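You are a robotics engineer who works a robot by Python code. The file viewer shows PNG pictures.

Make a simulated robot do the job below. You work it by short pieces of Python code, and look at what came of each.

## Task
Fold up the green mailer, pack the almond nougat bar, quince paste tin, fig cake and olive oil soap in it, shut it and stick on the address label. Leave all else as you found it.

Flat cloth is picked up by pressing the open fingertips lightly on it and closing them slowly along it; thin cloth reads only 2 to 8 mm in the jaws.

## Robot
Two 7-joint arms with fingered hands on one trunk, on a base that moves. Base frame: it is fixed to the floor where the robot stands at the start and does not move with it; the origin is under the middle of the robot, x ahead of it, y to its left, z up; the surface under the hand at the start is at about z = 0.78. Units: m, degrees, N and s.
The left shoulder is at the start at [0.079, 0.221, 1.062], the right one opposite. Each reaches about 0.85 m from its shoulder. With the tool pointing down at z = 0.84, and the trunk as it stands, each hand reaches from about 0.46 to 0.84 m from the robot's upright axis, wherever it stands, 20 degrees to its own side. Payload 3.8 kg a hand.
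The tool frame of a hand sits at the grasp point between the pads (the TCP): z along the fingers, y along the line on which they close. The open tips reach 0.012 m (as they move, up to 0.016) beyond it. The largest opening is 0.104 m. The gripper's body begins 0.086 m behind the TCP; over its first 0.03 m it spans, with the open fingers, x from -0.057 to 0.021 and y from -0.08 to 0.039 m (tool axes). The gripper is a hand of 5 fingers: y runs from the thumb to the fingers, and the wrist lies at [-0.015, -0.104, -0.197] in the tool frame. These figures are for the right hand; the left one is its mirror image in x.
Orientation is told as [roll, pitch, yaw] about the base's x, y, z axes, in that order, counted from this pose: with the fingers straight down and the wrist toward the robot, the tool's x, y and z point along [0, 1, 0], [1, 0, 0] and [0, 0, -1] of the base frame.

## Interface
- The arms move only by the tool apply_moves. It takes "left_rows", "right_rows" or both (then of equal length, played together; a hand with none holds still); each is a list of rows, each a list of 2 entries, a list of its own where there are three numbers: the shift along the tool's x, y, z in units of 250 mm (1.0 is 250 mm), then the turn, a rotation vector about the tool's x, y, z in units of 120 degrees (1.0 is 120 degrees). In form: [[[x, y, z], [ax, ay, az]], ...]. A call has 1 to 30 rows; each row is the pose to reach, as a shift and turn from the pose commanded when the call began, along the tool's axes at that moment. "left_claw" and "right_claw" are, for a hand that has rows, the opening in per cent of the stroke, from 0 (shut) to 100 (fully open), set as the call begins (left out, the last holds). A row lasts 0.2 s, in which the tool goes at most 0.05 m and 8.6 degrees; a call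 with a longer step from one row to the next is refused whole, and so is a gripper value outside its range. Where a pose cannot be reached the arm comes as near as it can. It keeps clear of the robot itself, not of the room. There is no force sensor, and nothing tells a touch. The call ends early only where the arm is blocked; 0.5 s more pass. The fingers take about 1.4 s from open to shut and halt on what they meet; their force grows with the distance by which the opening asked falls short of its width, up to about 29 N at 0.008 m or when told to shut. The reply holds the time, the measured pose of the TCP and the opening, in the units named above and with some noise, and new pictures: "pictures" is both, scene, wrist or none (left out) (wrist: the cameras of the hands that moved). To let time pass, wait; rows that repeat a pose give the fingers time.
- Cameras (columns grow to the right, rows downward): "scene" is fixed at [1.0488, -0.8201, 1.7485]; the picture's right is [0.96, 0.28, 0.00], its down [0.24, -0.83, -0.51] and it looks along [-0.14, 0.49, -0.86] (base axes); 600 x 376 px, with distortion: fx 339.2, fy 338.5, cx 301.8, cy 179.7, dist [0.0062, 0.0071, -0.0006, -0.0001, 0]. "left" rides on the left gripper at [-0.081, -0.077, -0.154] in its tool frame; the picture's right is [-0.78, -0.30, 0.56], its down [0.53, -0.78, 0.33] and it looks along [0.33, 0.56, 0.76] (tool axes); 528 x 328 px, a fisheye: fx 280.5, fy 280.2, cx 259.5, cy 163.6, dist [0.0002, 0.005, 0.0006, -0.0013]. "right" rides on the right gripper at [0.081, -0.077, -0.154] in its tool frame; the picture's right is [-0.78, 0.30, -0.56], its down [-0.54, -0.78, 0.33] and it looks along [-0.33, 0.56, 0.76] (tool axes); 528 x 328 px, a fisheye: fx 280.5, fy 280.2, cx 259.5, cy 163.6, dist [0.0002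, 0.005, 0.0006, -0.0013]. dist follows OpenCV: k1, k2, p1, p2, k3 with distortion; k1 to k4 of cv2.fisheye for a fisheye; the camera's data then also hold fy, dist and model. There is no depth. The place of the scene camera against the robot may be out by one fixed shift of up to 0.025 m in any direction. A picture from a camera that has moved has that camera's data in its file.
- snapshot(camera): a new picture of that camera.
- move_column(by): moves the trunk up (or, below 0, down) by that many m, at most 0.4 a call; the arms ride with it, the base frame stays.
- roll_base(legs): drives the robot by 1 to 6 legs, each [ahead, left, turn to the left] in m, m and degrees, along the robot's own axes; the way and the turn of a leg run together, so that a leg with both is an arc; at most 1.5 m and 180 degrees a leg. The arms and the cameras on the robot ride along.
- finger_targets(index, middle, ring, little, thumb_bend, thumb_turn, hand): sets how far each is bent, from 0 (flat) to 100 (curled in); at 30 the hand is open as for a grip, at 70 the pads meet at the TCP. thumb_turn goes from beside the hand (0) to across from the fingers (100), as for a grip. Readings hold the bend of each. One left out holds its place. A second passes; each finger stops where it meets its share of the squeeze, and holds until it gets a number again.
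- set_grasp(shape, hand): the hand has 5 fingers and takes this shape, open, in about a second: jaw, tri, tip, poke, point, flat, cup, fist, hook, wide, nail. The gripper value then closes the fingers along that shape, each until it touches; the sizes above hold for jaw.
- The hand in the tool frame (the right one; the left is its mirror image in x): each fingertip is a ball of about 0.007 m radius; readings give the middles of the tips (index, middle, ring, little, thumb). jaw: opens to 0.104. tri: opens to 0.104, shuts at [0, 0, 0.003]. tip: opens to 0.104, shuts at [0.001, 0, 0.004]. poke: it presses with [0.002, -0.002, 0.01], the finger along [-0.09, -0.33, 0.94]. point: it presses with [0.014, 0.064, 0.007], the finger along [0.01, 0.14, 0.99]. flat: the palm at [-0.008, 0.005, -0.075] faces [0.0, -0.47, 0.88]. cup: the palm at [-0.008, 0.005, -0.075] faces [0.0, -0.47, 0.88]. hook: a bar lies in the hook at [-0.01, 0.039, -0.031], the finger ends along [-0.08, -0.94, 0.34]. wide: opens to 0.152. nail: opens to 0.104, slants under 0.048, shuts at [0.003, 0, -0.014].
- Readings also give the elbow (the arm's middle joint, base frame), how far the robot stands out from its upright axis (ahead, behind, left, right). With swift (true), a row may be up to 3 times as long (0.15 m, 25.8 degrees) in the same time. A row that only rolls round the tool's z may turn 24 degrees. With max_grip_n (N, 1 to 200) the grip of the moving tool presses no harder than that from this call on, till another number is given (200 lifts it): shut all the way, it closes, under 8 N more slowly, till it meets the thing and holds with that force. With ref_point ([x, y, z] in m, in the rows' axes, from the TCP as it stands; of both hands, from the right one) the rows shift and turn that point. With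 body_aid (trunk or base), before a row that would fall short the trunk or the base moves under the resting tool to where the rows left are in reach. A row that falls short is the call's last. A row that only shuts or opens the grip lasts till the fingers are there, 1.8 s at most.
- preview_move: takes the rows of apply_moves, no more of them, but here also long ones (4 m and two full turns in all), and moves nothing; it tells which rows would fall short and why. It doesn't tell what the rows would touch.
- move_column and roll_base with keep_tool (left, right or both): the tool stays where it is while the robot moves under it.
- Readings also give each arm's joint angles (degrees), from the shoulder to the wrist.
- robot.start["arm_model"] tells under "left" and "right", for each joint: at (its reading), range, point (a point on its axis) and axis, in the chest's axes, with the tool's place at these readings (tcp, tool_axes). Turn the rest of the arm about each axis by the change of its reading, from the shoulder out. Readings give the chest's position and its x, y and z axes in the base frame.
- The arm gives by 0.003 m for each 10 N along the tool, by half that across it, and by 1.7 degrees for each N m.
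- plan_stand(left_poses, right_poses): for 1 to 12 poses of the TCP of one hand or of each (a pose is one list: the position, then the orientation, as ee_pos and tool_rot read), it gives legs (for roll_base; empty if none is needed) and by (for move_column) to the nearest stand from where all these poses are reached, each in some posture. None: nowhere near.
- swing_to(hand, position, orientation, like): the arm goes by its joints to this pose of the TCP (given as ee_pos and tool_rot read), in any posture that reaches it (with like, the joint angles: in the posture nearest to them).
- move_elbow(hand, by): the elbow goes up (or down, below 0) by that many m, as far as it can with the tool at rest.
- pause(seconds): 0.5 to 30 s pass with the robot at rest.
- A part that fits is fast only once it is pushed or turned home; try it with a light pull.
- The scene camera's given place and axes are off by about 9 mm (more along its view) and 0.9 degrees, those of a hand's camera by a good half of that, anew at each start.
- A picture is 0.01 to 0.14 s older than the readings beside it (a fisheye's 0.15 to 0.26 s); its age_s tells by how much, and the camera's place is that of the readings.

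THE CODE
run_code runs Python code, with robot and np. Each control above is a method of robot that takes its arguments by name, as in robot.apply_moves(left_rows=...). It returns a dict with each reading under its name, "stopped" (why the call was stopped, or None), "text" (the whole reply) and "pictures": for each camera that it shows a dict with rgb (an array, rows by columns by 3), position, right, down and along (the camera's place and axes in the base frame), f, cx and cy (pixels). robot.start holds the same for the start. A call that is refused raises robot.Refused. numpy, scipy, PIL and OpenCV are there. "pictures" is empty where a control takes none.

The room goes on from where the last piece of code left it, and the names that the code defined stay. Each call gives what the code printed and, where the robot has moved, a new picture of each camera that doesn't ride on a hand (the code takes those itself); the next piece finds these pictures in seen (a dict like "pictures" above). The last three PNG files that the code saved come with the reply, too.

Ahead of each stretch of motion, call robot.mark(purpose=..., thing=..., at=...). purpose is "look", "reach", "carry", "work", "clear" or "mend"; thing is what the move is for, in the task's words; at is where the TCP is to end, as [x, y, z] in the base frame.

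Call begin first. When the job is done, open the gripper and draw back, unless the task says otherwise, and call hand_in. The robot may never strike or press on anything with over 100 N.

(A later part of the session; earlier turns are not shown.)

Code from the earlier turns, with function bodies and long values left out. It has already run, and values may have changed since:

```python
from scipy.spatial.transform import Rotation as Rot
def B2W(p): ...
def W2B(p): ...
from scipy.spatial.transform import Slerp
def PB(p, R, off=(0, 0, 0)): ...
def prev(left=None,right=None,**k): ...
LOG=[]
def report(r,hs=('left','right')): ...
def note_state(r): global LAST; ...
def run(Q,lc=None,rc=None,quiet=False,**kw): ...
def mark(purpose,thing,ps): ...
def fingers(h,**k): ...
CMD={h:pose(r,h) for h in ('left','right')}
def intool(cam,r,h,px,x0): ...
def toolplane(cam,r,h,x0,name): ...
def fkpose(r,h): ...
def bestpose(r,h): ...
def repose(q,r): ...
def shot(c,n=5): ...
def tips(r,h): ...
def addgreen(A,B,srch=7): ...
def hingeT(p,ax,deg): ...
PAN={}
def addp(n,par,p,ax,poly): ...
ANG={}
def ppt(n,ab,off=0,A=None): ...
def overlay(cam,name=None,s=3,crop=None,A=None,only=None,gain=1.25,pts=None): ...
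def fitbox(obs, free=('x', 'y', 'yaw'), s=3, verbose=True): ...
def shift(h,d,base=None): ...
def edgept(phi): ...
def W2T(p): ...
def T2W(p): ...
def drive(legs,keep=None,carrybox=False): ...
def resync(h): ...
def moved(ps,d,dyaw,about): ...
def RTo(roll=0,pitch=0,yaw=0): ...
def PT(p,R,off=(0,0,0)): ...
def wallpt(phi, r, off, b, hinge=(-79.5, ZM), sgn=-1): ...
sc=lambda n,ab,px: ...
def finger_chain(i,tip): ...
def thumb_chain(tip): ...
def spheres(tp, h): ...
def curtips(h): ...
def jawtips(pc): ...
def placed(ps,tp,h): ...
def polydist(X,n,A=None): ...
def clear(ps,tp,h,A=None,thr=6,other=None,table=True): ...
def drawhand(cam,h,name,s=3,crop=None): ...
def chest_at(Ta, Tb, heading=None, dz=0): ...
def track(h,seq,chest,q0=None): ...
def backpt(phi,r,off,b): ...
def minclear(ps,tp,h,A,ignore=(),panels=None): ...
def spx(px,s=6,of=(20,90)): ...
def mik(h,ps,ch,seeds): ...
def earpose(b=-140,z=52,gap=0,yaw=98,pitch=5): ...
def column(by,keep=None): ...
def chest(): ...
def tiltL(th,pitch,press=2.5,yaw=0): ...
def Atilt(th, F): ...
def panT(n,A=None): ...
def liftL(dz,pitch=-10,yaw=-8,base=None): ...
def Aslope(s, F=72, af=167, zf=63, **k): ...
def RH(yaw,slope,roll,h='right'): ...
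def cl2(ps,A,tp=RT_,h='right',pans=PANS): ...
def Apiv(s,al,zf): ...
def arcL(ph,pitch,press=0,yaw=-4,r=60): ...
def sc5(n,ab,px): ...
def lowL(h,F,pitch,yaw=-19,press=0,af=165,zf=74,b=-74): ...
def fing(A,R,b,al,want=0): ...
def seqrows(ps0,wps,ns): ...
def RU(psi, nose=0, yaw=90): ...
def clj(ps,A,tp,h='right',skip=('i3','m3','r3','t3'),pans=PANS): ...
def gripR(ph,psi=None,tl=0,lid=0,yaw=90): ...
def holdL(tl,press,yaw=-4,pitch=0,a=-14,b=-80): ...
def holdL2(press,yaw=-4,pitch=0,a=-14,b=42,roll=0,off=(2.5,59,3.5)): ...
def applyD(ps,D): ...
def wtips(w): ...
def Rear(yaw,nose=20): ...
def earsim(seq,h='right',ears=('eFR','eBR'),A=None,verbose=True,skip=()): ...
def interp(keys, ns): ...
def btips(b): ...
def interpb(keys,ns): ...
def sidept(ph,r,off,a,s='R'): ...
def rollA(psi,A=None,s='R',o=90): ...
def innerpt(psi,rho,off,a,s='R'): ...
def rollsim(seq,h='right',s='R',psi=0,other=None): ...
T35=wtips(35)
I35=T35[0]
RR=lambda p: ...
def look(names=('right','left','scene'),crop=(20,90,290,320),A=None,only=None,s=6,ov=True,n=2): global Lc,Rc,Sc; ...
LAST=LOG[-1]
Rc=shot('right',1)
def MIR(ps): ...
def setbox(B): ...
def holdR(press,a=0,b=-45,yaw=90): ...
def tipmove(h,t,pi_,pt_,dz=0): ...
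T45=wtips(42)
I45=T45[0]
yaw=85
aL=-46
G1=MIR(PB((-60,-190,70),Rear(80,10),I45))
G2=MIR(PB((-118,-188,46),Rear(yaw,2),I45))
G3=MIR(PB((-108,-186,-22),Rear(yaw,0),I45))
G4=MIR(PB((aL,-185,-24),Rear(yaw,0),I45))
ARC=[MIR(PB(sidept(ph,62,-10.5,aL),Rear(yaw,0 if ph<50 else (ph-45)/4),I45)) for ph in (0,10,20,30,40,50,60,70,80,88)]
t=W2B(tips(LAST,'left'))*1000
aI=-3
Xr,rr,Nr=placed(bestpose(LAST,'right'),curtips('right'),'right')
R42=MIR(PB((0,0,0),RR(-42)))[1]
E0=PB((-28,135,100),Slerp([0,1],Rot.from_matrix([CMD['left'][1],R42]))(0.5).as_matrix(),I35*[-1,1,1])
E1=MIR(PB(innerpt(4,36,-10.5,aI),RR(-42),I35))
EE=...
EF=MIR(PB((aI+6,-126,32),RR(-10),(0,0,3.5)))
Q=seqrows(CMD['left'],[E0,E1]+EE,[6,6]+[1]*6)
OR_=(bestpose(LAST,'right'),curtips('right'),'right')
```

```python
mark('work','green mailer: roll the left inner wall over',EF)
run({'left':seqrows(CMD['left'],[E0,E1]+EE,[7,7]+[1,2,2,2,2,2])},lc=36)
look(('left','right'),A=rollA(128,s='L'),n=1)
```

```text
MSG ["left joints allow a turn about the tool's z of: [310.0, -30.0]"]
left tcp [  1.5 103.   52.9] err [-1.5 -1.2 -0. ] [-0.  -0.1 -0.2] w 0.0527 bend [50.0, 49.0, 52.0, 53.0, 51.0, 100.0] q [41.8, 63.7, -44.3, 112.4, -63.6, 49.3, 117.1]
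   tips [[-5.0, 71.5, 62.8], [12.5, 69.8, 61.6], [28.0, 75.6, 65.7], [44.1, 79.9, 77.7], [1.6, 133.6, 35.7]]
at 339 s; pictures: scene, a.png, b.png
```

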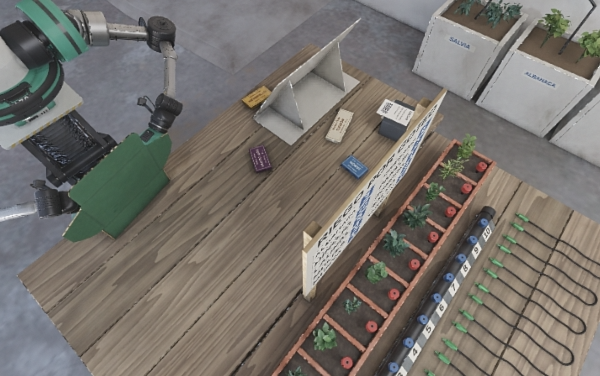

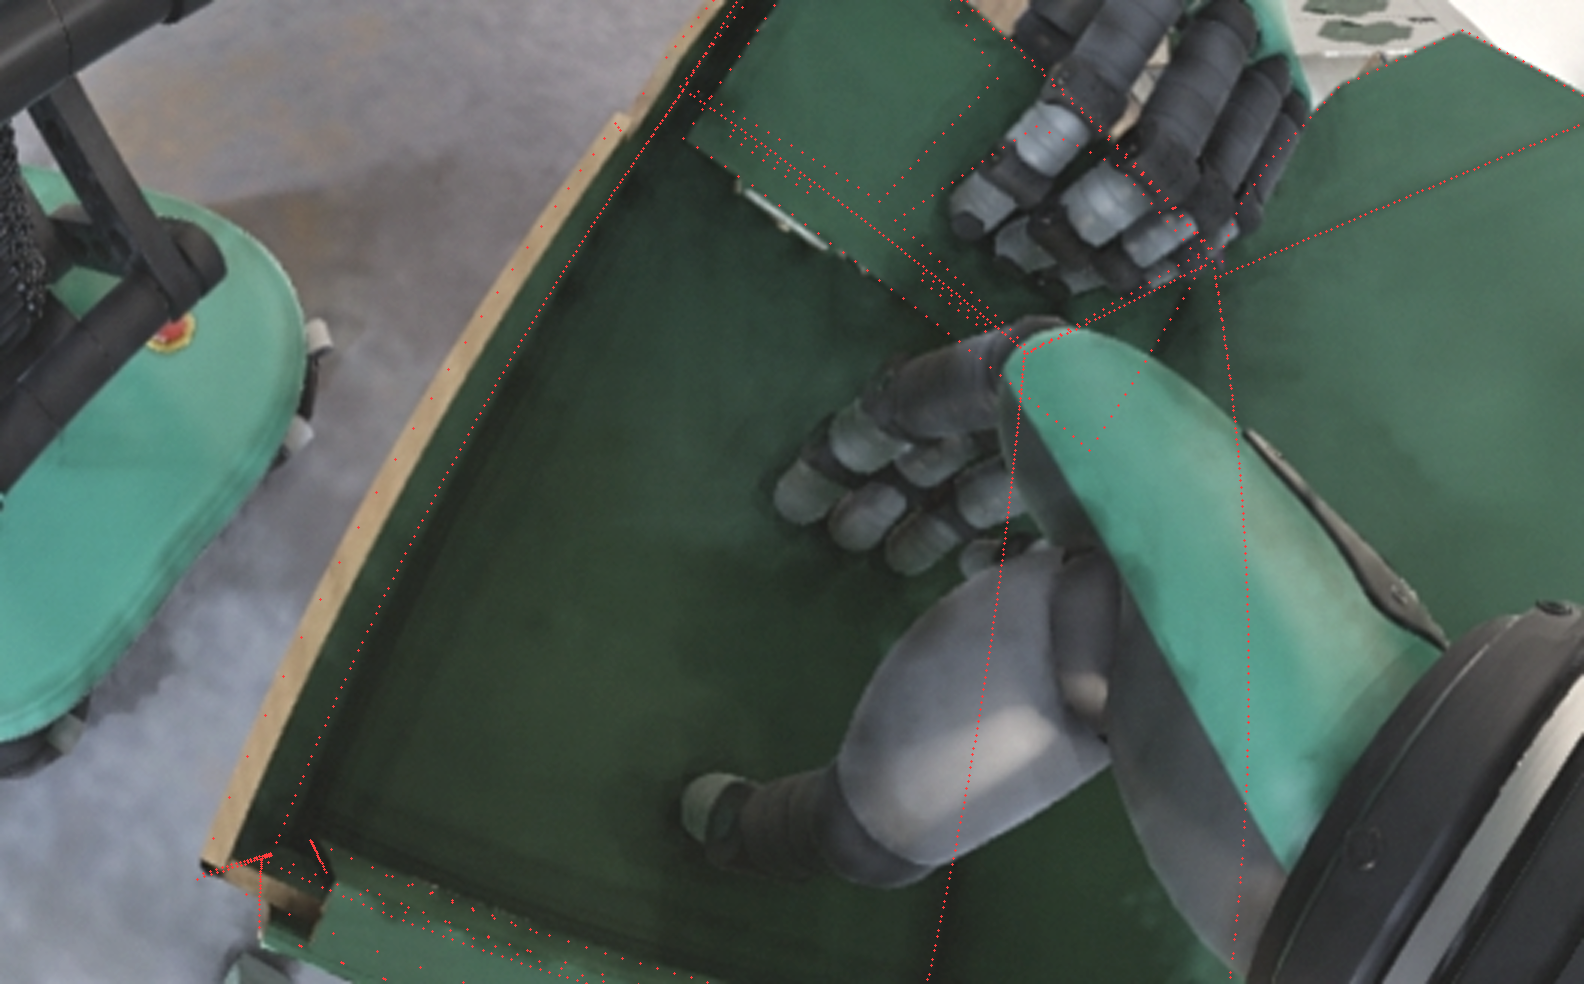

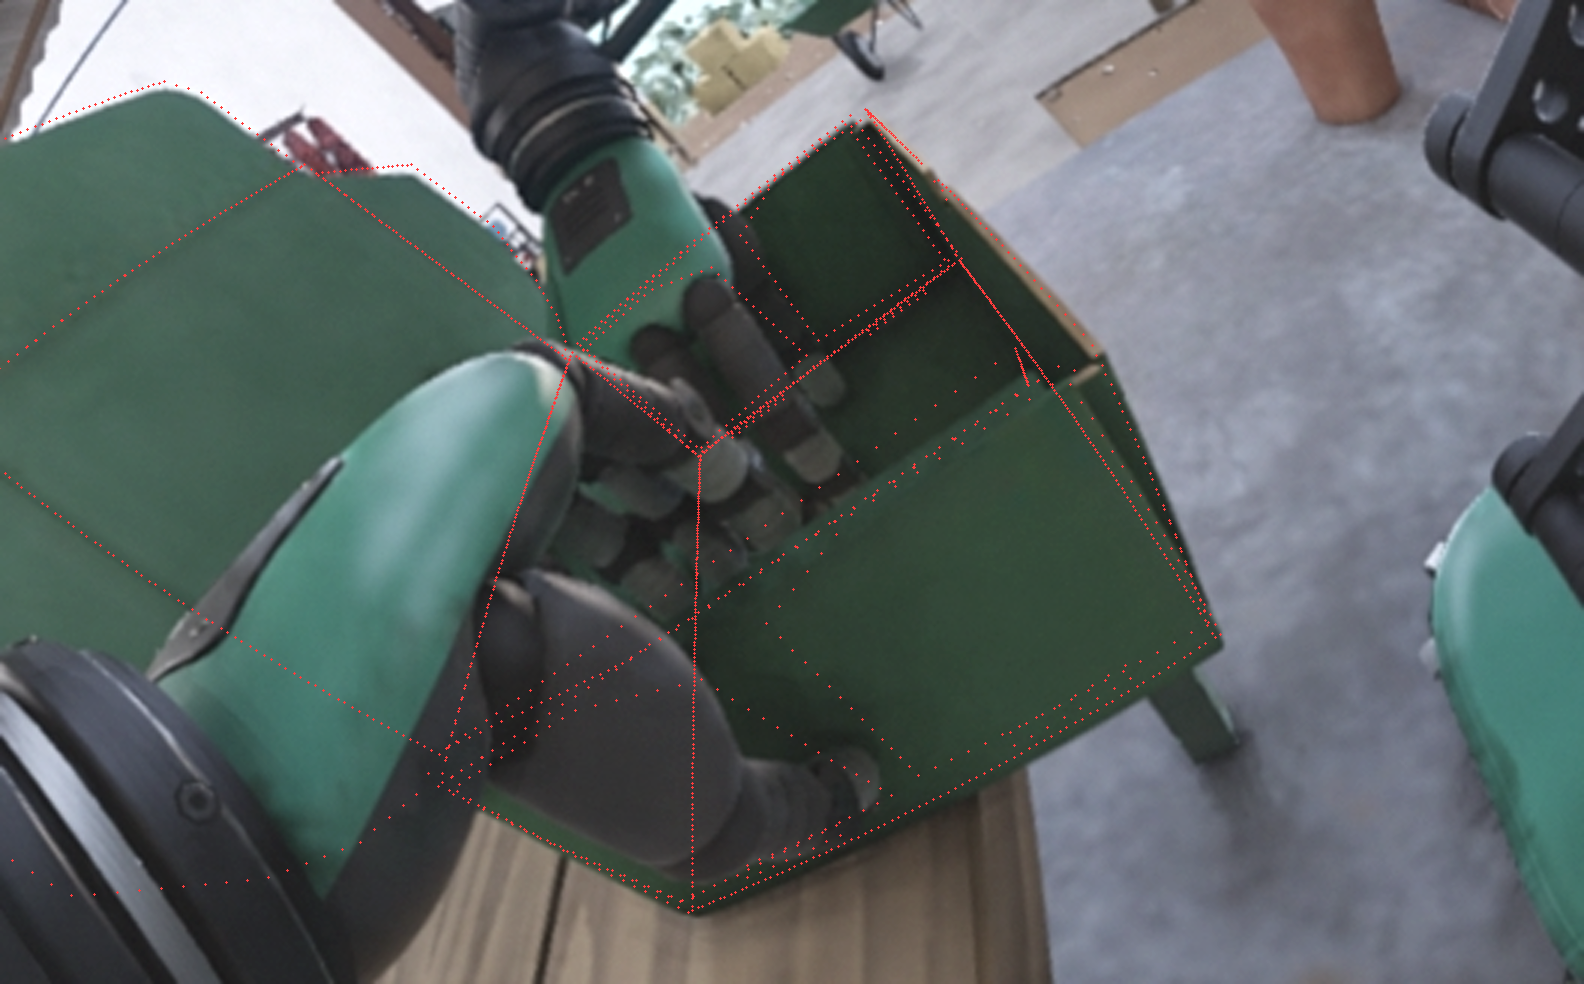

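```python
run({'left':seqrows(CMD['left'],[EF,EF],[5,2])},lc=0,max_grip_n=200)
if LAST['left_grip_width']>0.016:
    run({'left':[CMD['left']]},lc=0)
look(('left','right'),A=rollA(180,s='L'),n=1)
overlay(Rc,'c.png',9,(205,0,385,130),only=[],gain=2.4);
```

```text
MSG ["left joints allow a turn about the tool's z of: [320.0, -20.0]"]
left tcp [  1.5 123.4  34.8] err [-1.5 -3.2 -0.6] [-0.2 -0.2  0.1] w 0.0291 bend [58.0, 58.0, 57.0, 61.0, 62.0, 100.0] q [49.3, 63.9, -50.1, 114.3, -78.4, 55.3, 131.0]
   tips [[-4.2, 100.2, 36.8], [13.0, 100.4, 36.3], [28.0, 99.7, 40.4], [44.1, 103.6, 52.1], [1.2, 135.1, 34.1]]
MSG ["left joints allow a turn about the tool's z of: [320.0, -20.0]"]
left tcp [  1.4 123.4  35.2] err [-1.6 -3.2 -0.2] [-0.3 -0.1  0. ] w 0.0259 bend [59.0, 59.0, 59.0, 61.0, 63.0, 100.0] q [49.4, 63.9, -50.1, 114.3, -78.3, 55.4, 130.9]
   tips [[-4.7, 101.0, 36.0], [12.8, 101.5, 36.4], [27.9, 102.1, 40.0], [44.4, 105.7, 51.7], [0.3, 133.4, 34.2]]
at 342 s; pictures: scene, a.png, b.png, c.png
```

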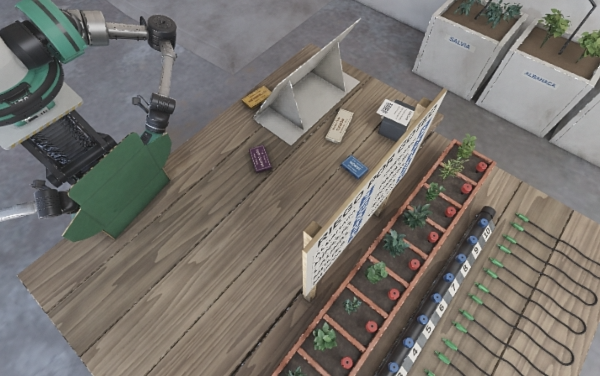

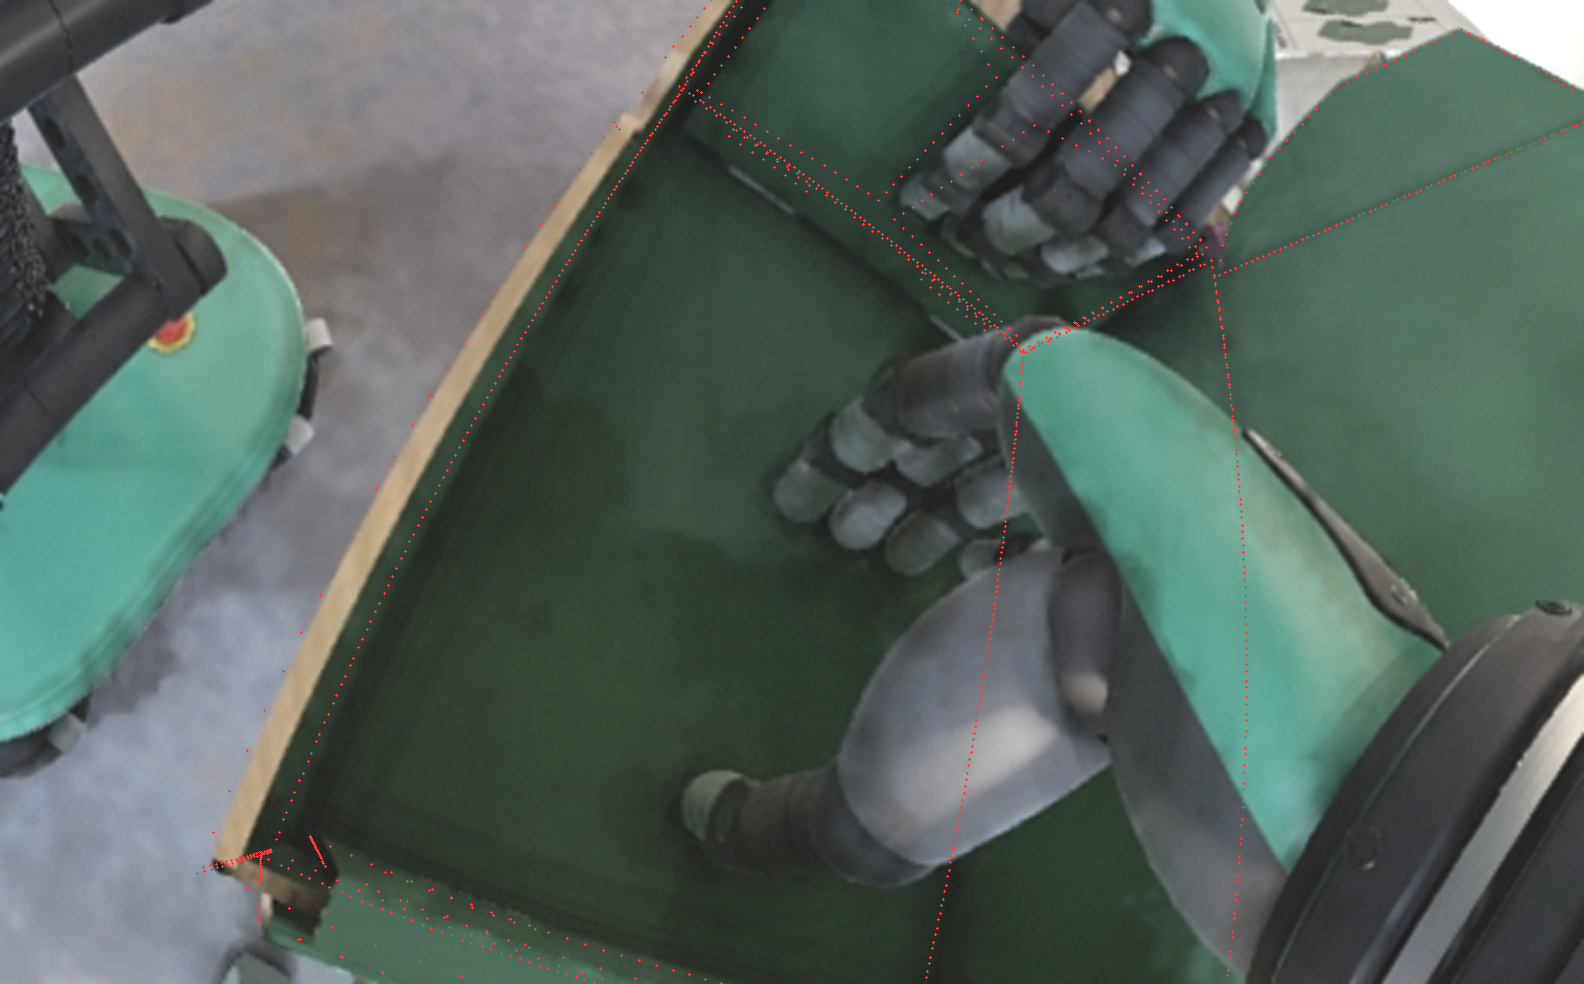

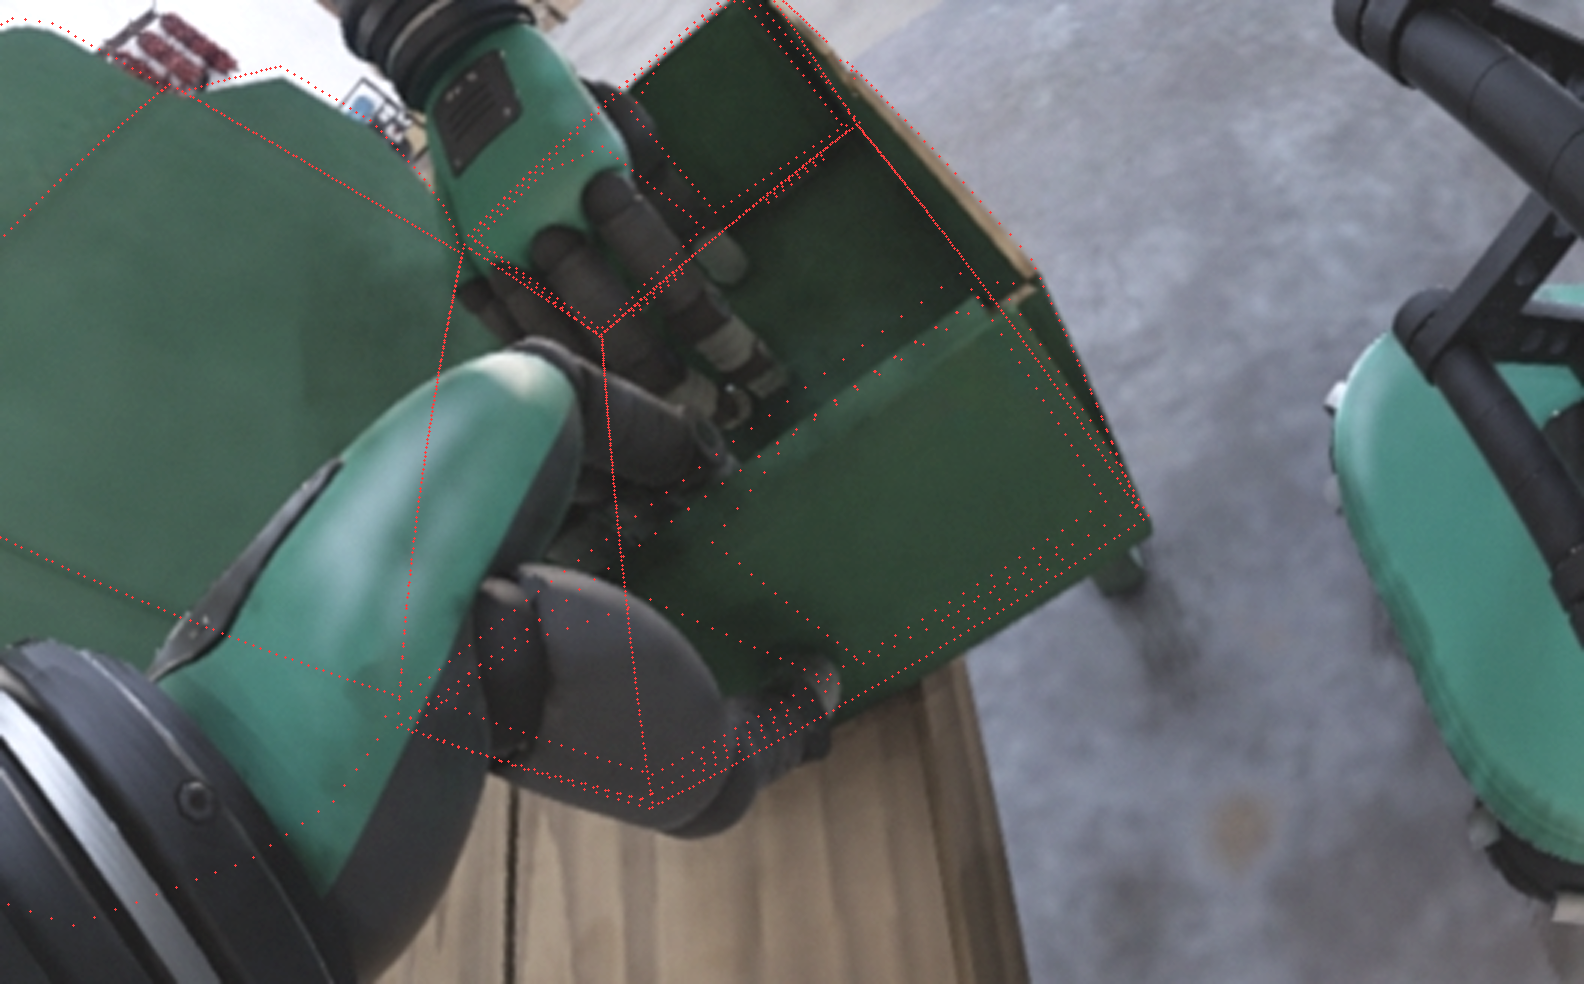

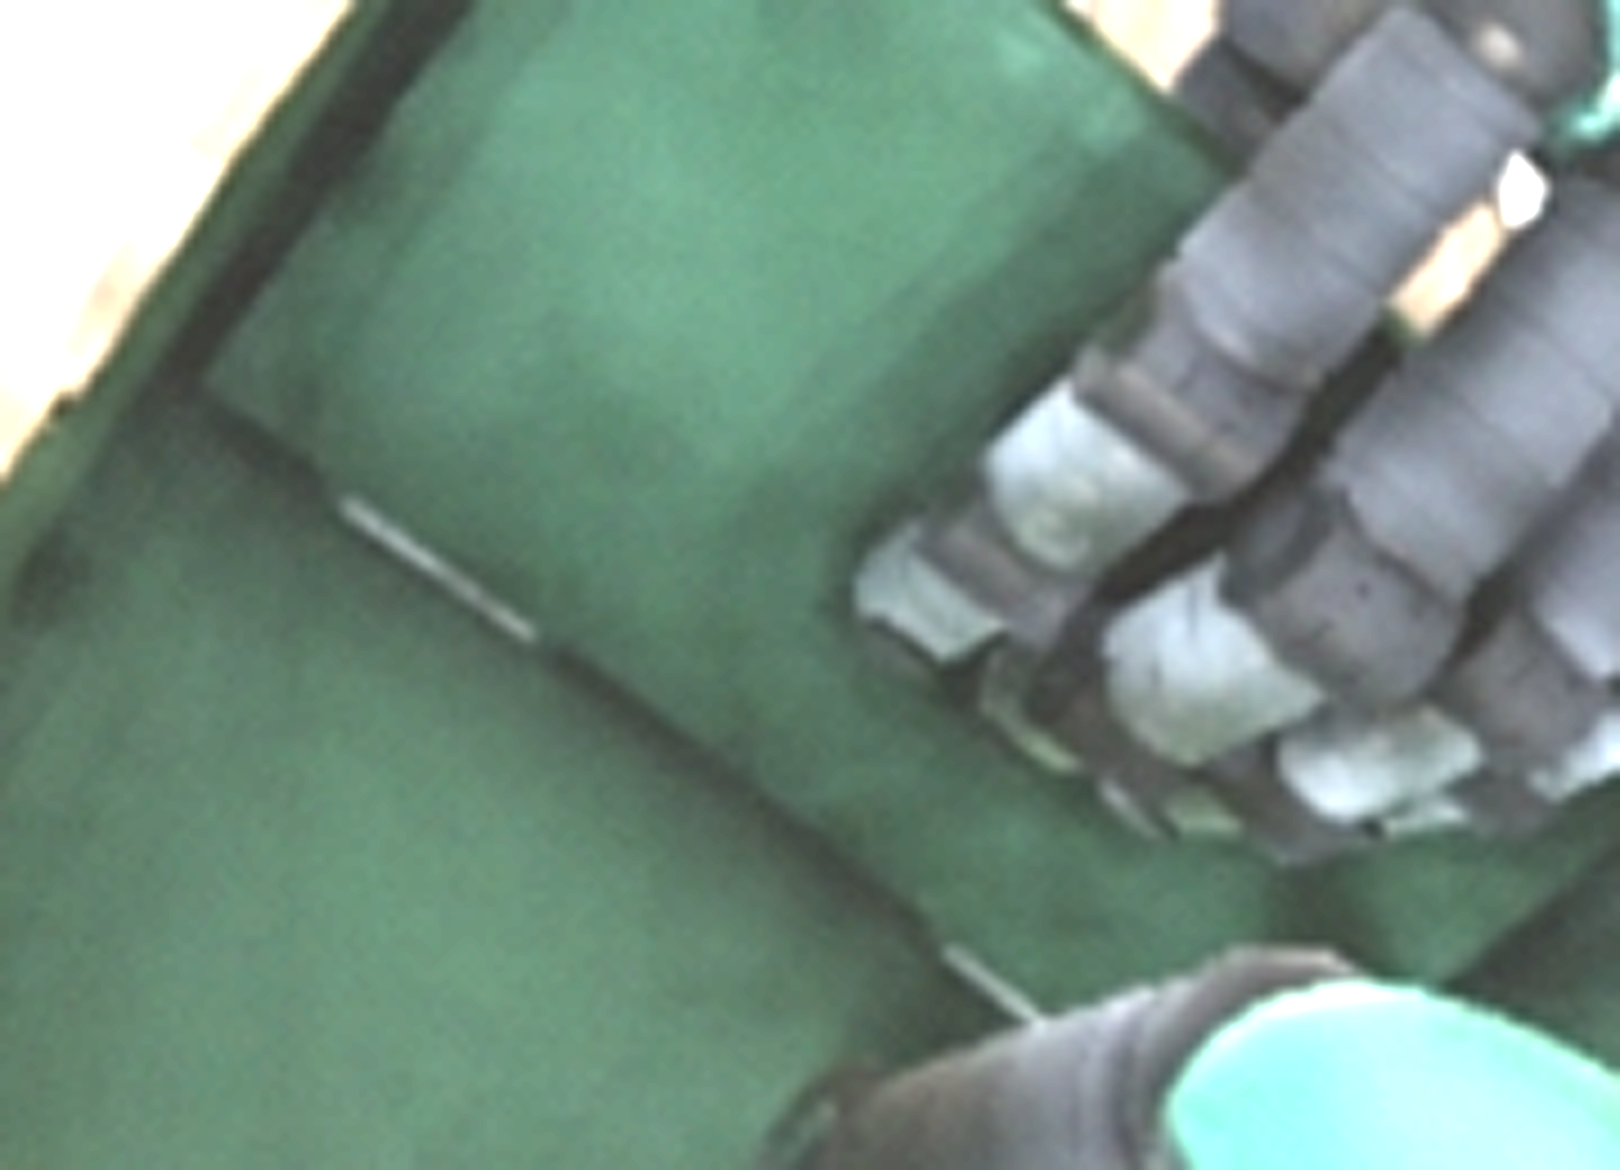

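```python
import inspect
ANG.update(rollA(180,s='L'))
g=shift('left',(0,7,0))
mark('work','green mailer: left inner wall into its slots',g)
r=run({'left':seqrows(CMD['left'],[g],[3])})
report(LAST,['right'])
look(('right','left','scene'),only=['base','sL','iL'],n=1)
overlay(Rc,'b.png',6,(205,0,385,130),only=['base','iL'])
```

```text
MSG ["left joints allow a turn about the tool's z of: [320.0, -30.0]"]
left tcp [  0.9 129.8  35.9] err [-2.1 -3.8  0.5] [-0.1 -0.1 -0.2] w 0.0231 bend [60.0, 60.0, 60.0, 63.0, 63.0, 100.0] q [48.9, 64.9, -49.7, 114.3, -77.2, 55.6, 129.8]
   tips [[-5.4, 109.9, 35.6], [12.0, 109.1, 36.2], [27.8, 108.6, 40.2], [43.0, 113.9, 52.1], [0.1, 138.9, 34.7]]
right tcp [  0.9 -36.5  13.5] err [-1.1  3.   6.3] [ 0.1 -0.5  0.2] w 0.065 bend [43.0, 43.0, 43.0, 44.0, 47.0, 100.0] q [69.8, 39.0, -69.9, 99.4, -88.5, 65.1, 134.8]
   tips [[-2.3, 6.3, 10.0], [14.0, 5.1, 11.4], [30.5, 4.3, 15.4], [44.7, 3.2, 27.1], [-0.9, -75.1, 11.4]]
at 345 s; pictures: scene, a.png, c.png, b.png
```

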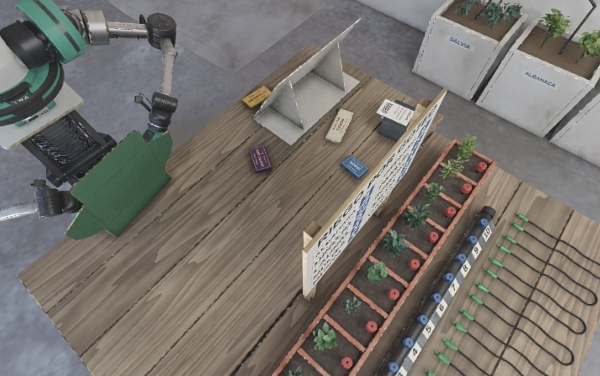

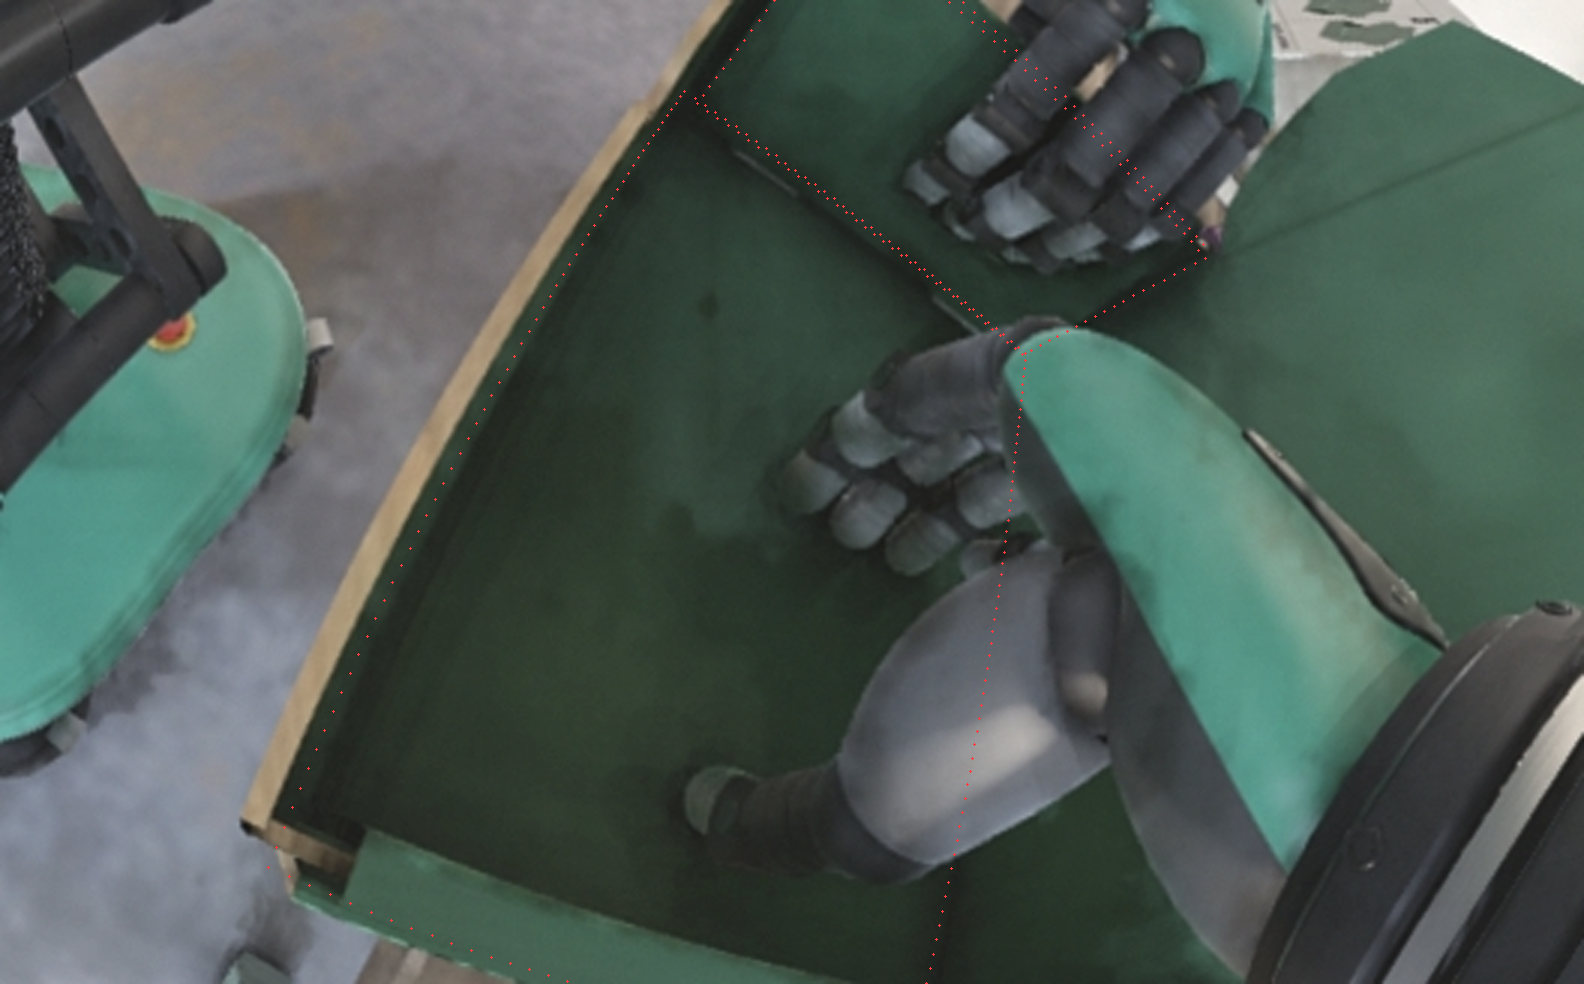

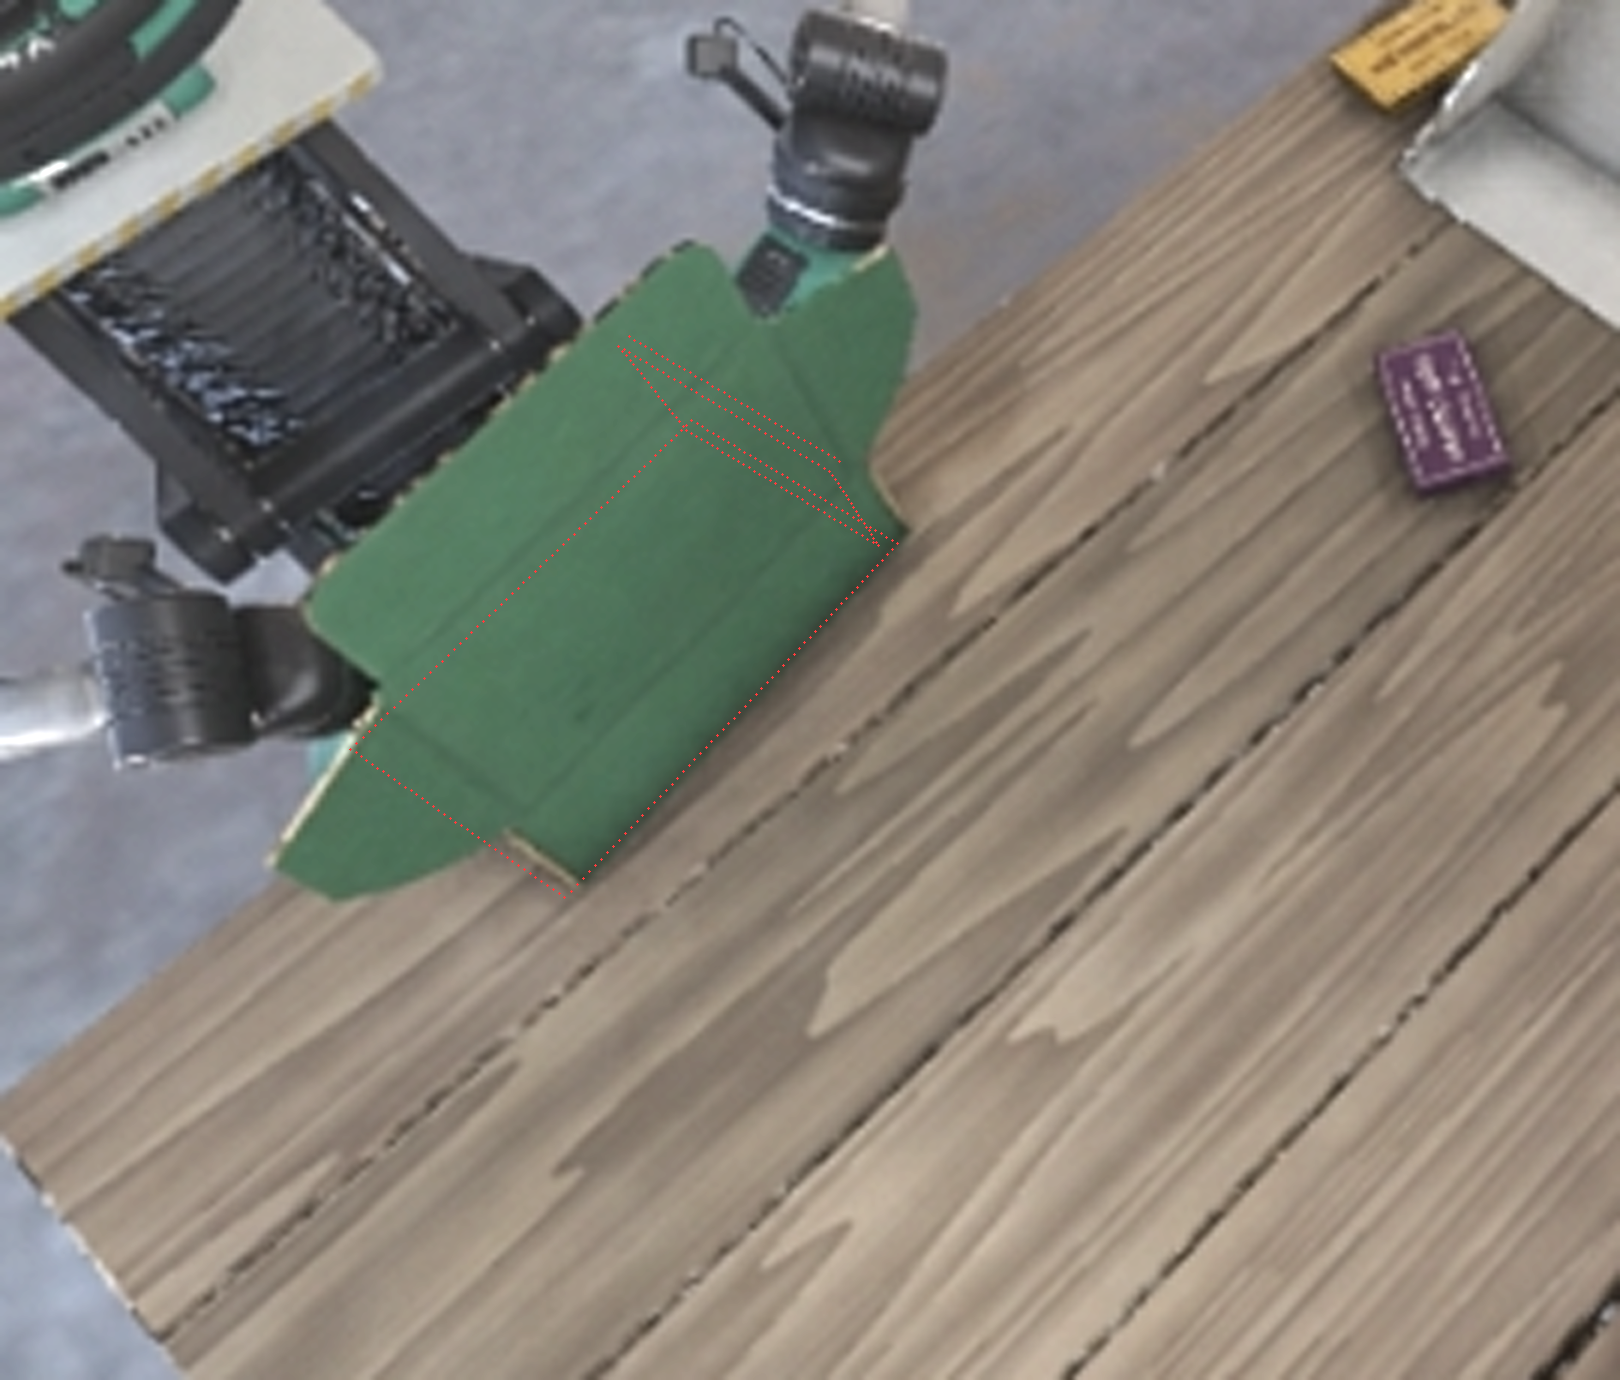

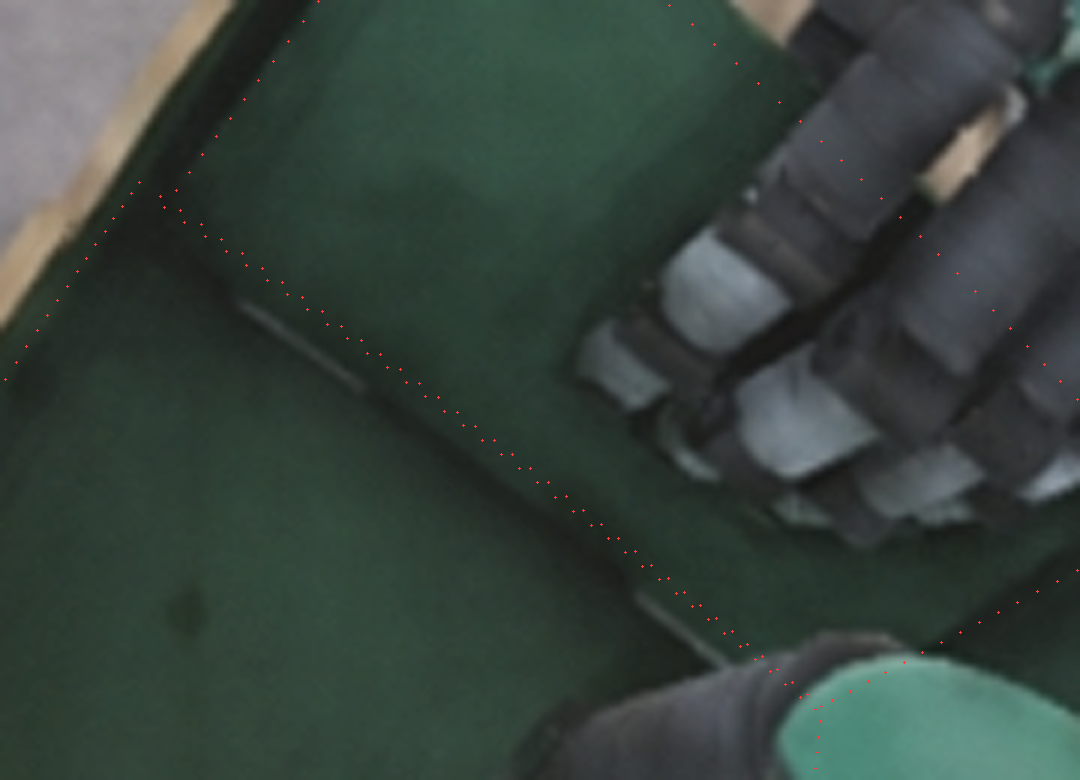

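```python
Rc=shot('right',4);Lc=shot('left',4)
overlay(Lc,'a.png',3,only=['base','iR'],gain=1.8)
overlay(Rc,'b.png',8,(215,15,345,125),only=[],gain=2.6)
print(PAN['iL'],PAN['sL'],PAN['oL'],ANG)
for l in LOG[-6:]:print(str(l)[:300])
```

```text
('sL', (0, 214.5), (1, 0, 0), array([[-77. , 214.5,   1.8],
       [-74. , 295. ,   1.8],
       [ 74. , 295. ,   1.8],
       [ 77. , 214.5,   1.8]])) ('oL', (0, 207), (1, 0, 0), array([[-77. , 207. ,   1.8],
       [-77. , 214.5,   1.8],
       [ 77. , 214.5,   1.8],
       [ 77. , 207. ,   1.8]])) ('base', (0, 122.5), (1, 0, 0), array([[-81. , 122.5,   1.8],
       [-81. , 207. ,   1.8],
       [ 81. , 207. ,   1.8],
       [ 81. , 122.5,   1.8]])) {'F': 84.3, 'rx': 0, 'ry': 0, 'tz': 0, 'B': 86, 'lid': -3, 'oR': 90, 'oL': 90, 'eFR': 90, 'eBR': 90, 'dR': 0, 'tilt': 0, 'dL': 0, 'sR': 90.0, 'iR': 90.0, 'eBL': 89, 'eFL': 89, 'sL': 90.0, 'iL': 90.0}
{'stopped': None, 'text': "time_s: 331.2\nleft_ee_pos: [0.3016, -0.2904, 0.7512]\nleft_tool_rot: [-89.9, 0.2, -9.1]\nleft_grip_width: 0.0675\nleft_shape: wide\nleft_bend: [44.0, 44.0, 44.0, 46.0, 45.0, 99.0]\nleft_fingertips: [[-0.0055, 0.0414, 0.0031], [0.0114, 0.0406, 0.0043], [0.0267, 0.0417, 0.0
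{'stopped': None, 'text': "time_s: 333.7\nleft_ee_pos: [0.2945, -0.3357, 0.8392]\nleft_tool_rot: [-79.2, -0.1, -9.3]\nleft_grip_width: 0.0674\nleft_shape: wide\nleft_bend: [43.0, 44.0, 44.0, 46.0, 45.0, 99.0]\nleft_fingertips: [[-0.0063, 0.042, 0.0035], [0.0114, 0.0406, 0.0043], [0.0267, 0.0417, 0.0
{'stopped': None, 'text': "time_s: 339.2\nleft_ee_pos: [0.3705, -0.3911, 0.8332]\nleft_tool_rot: [0.1, -24.0, -104.6]\nleft_grip_width: 0.0527\nleft_shape: wide\nleft_bend: [50.0, 49.0, 52.0, 53.0, 51.0, 100.0]\nleft_fingertips: [[-0.006, 0.0337, 0.0038], [0.0115, 0.0347, 0.0056], [0.027, 0.031, -0.
{'stopped': None, 'text': "time_s: 341.4\nleft_ee_pos: [0.3755, -0.3713, 0.8151]\nleft_tool_rot: [0.2, -10.2, -104.3]\nleft_grip_width: 0.0291\nleft_shape: wide\nleft_bend: [58.0, 58.0, 57.0, 61.0, 62.0, 100.0]\nleft_fingertips: [[-0.0057, 0.0233, 0.0031], [0.0115, 0.0231, 0.0036], [0.0265, 0.0245, 
{'stopped': None, 'text': "time_s: 342.1\nleft_ee_pos: [0.3754, -0.3713, 0.8155]\nleft_tool_rot: [0.1, -10.3, -104.3]\nleft_grip_width: 0.0259\nleft_shape: wide\nleft_bend: [59.0, 59.0, 59.0, 61.0, 63.0, 100.0]\nleft_fingertips: [[-0.0062, 0.0223, 0.0043], [0.0113, 0.0219, 0.0038], [0.0264, 0.022, 0
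{'stopped': None, 'text': "time_s: 343.2\nleft_ee_pos: [0.3765, -0.365, 0.8162]\nleft_tool_rot: [0.1, -10.1, -104.5]\nleft_grip_width: 0.0231\nleft_shape: wide\nleft_bend: [60.0, 60.0, 60.0, 63.0, 63.0, 100.0]\nleft_fingertips: [[-0.0061, 0.0201, 0.0043], [0.0113, 0.0209, 0.0039], [0.0271, 0.022, 0.
at 345 s; pictures: a.png, b.png
```

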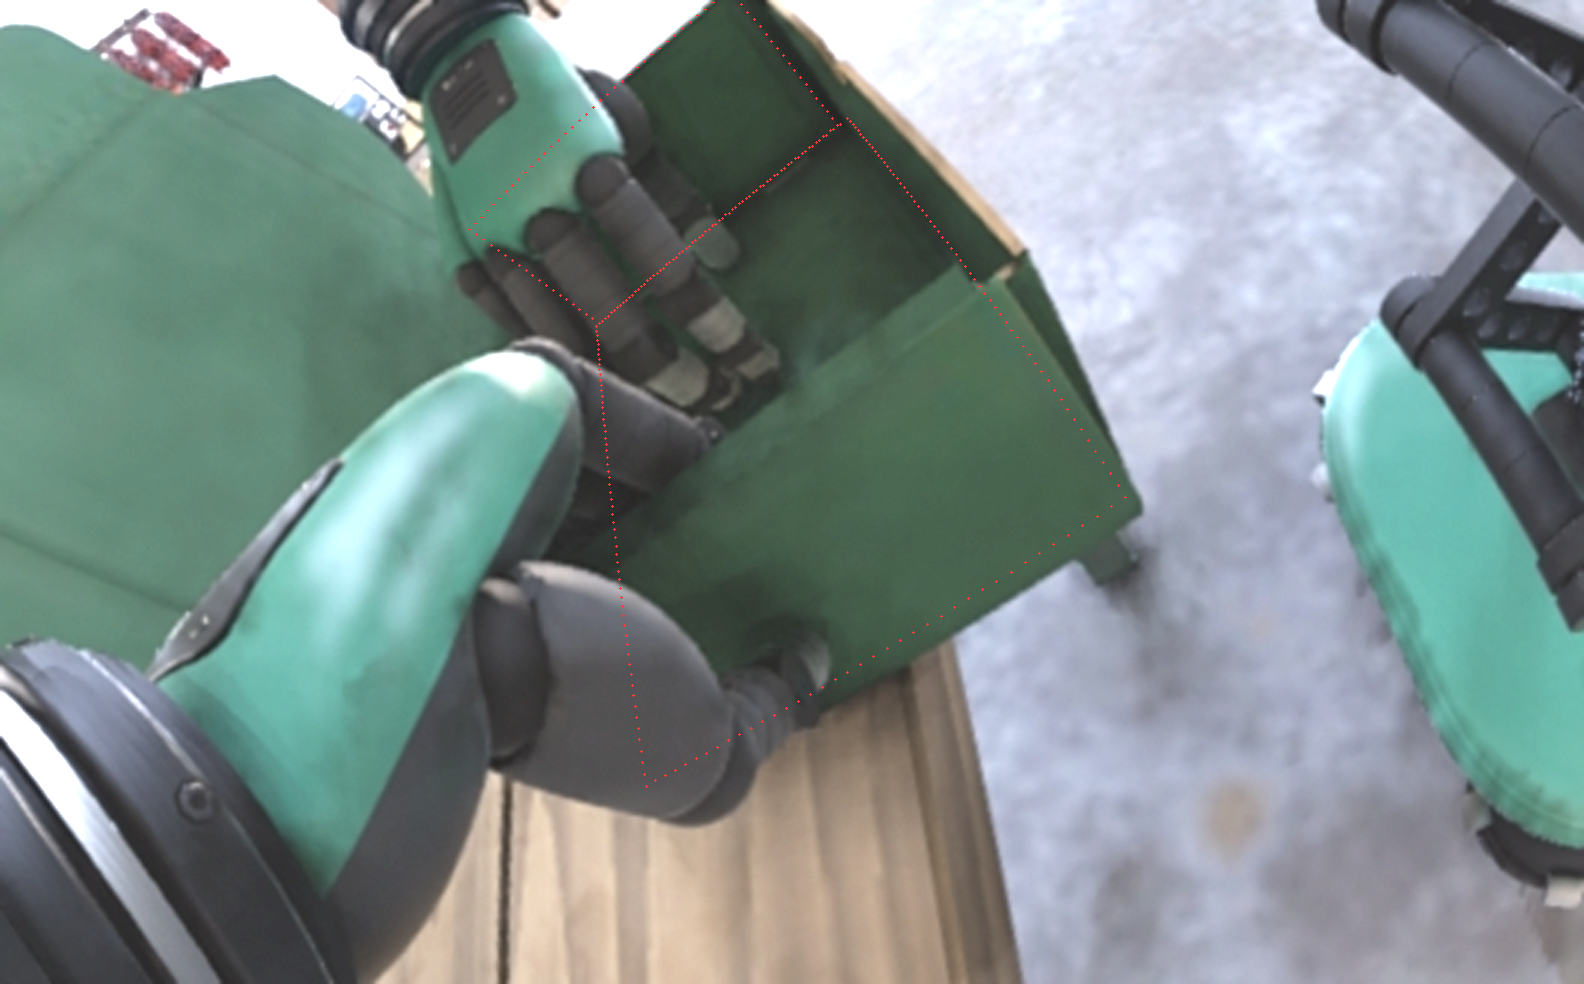

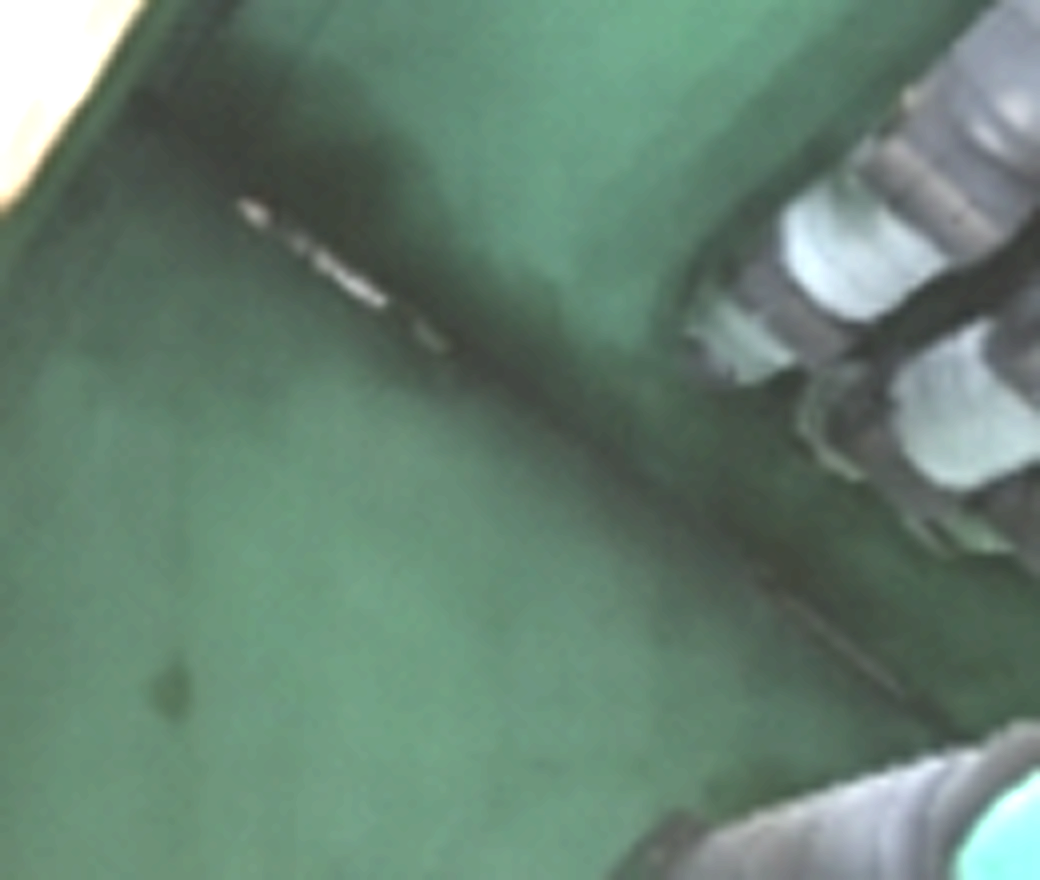

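```python
r=robot.pause(seconds=0.5);note_state(r);report(r)
Rc=shot('right',4)
overlay(Rc,'b.png',8,(215,15,345,125),only=['iL'],gain=2.6)
```

```text
left tcp [  0.7 132.1  34.8] err [-2.3 -1.5 -0.6] [ 0.2 -0.  -0.2] w 0.0145 bend [66.0, 66.0, 65.0, 66.0, 66.0, 100.0] q [48.9, 65.0, -49.7, 114.2, -77.1, 56.0, 129.6]
   tips [[-3.4, 119.3, 34.4], [10.6, 118.1, 34.3], [27.2, 118.0, 38.6], [43.4, 120.5, 49.5], [0.2, 138.4, 35.3]]
right tcp [  1.1 -36.3  13.5] err [-0.9  3.2  6.3] [ 0.1 -0.5  0.2] w 0.065 bend [44.0, 44.0, 43.0, 44.0, 46.0, 100.0] q [69.7, 39.0, -69.9, 99.4, -88.5, 65.0, 134.7]
   tips [[-3.1, 5.0, 9.6], [13.9, 4.4, 11.1], [30.2, 4.5, 15.0], [44.5, 3.5, 26.7], [-2.2, -75.9, 10.6]]
at 346 s; pictures: scene, b.png
```

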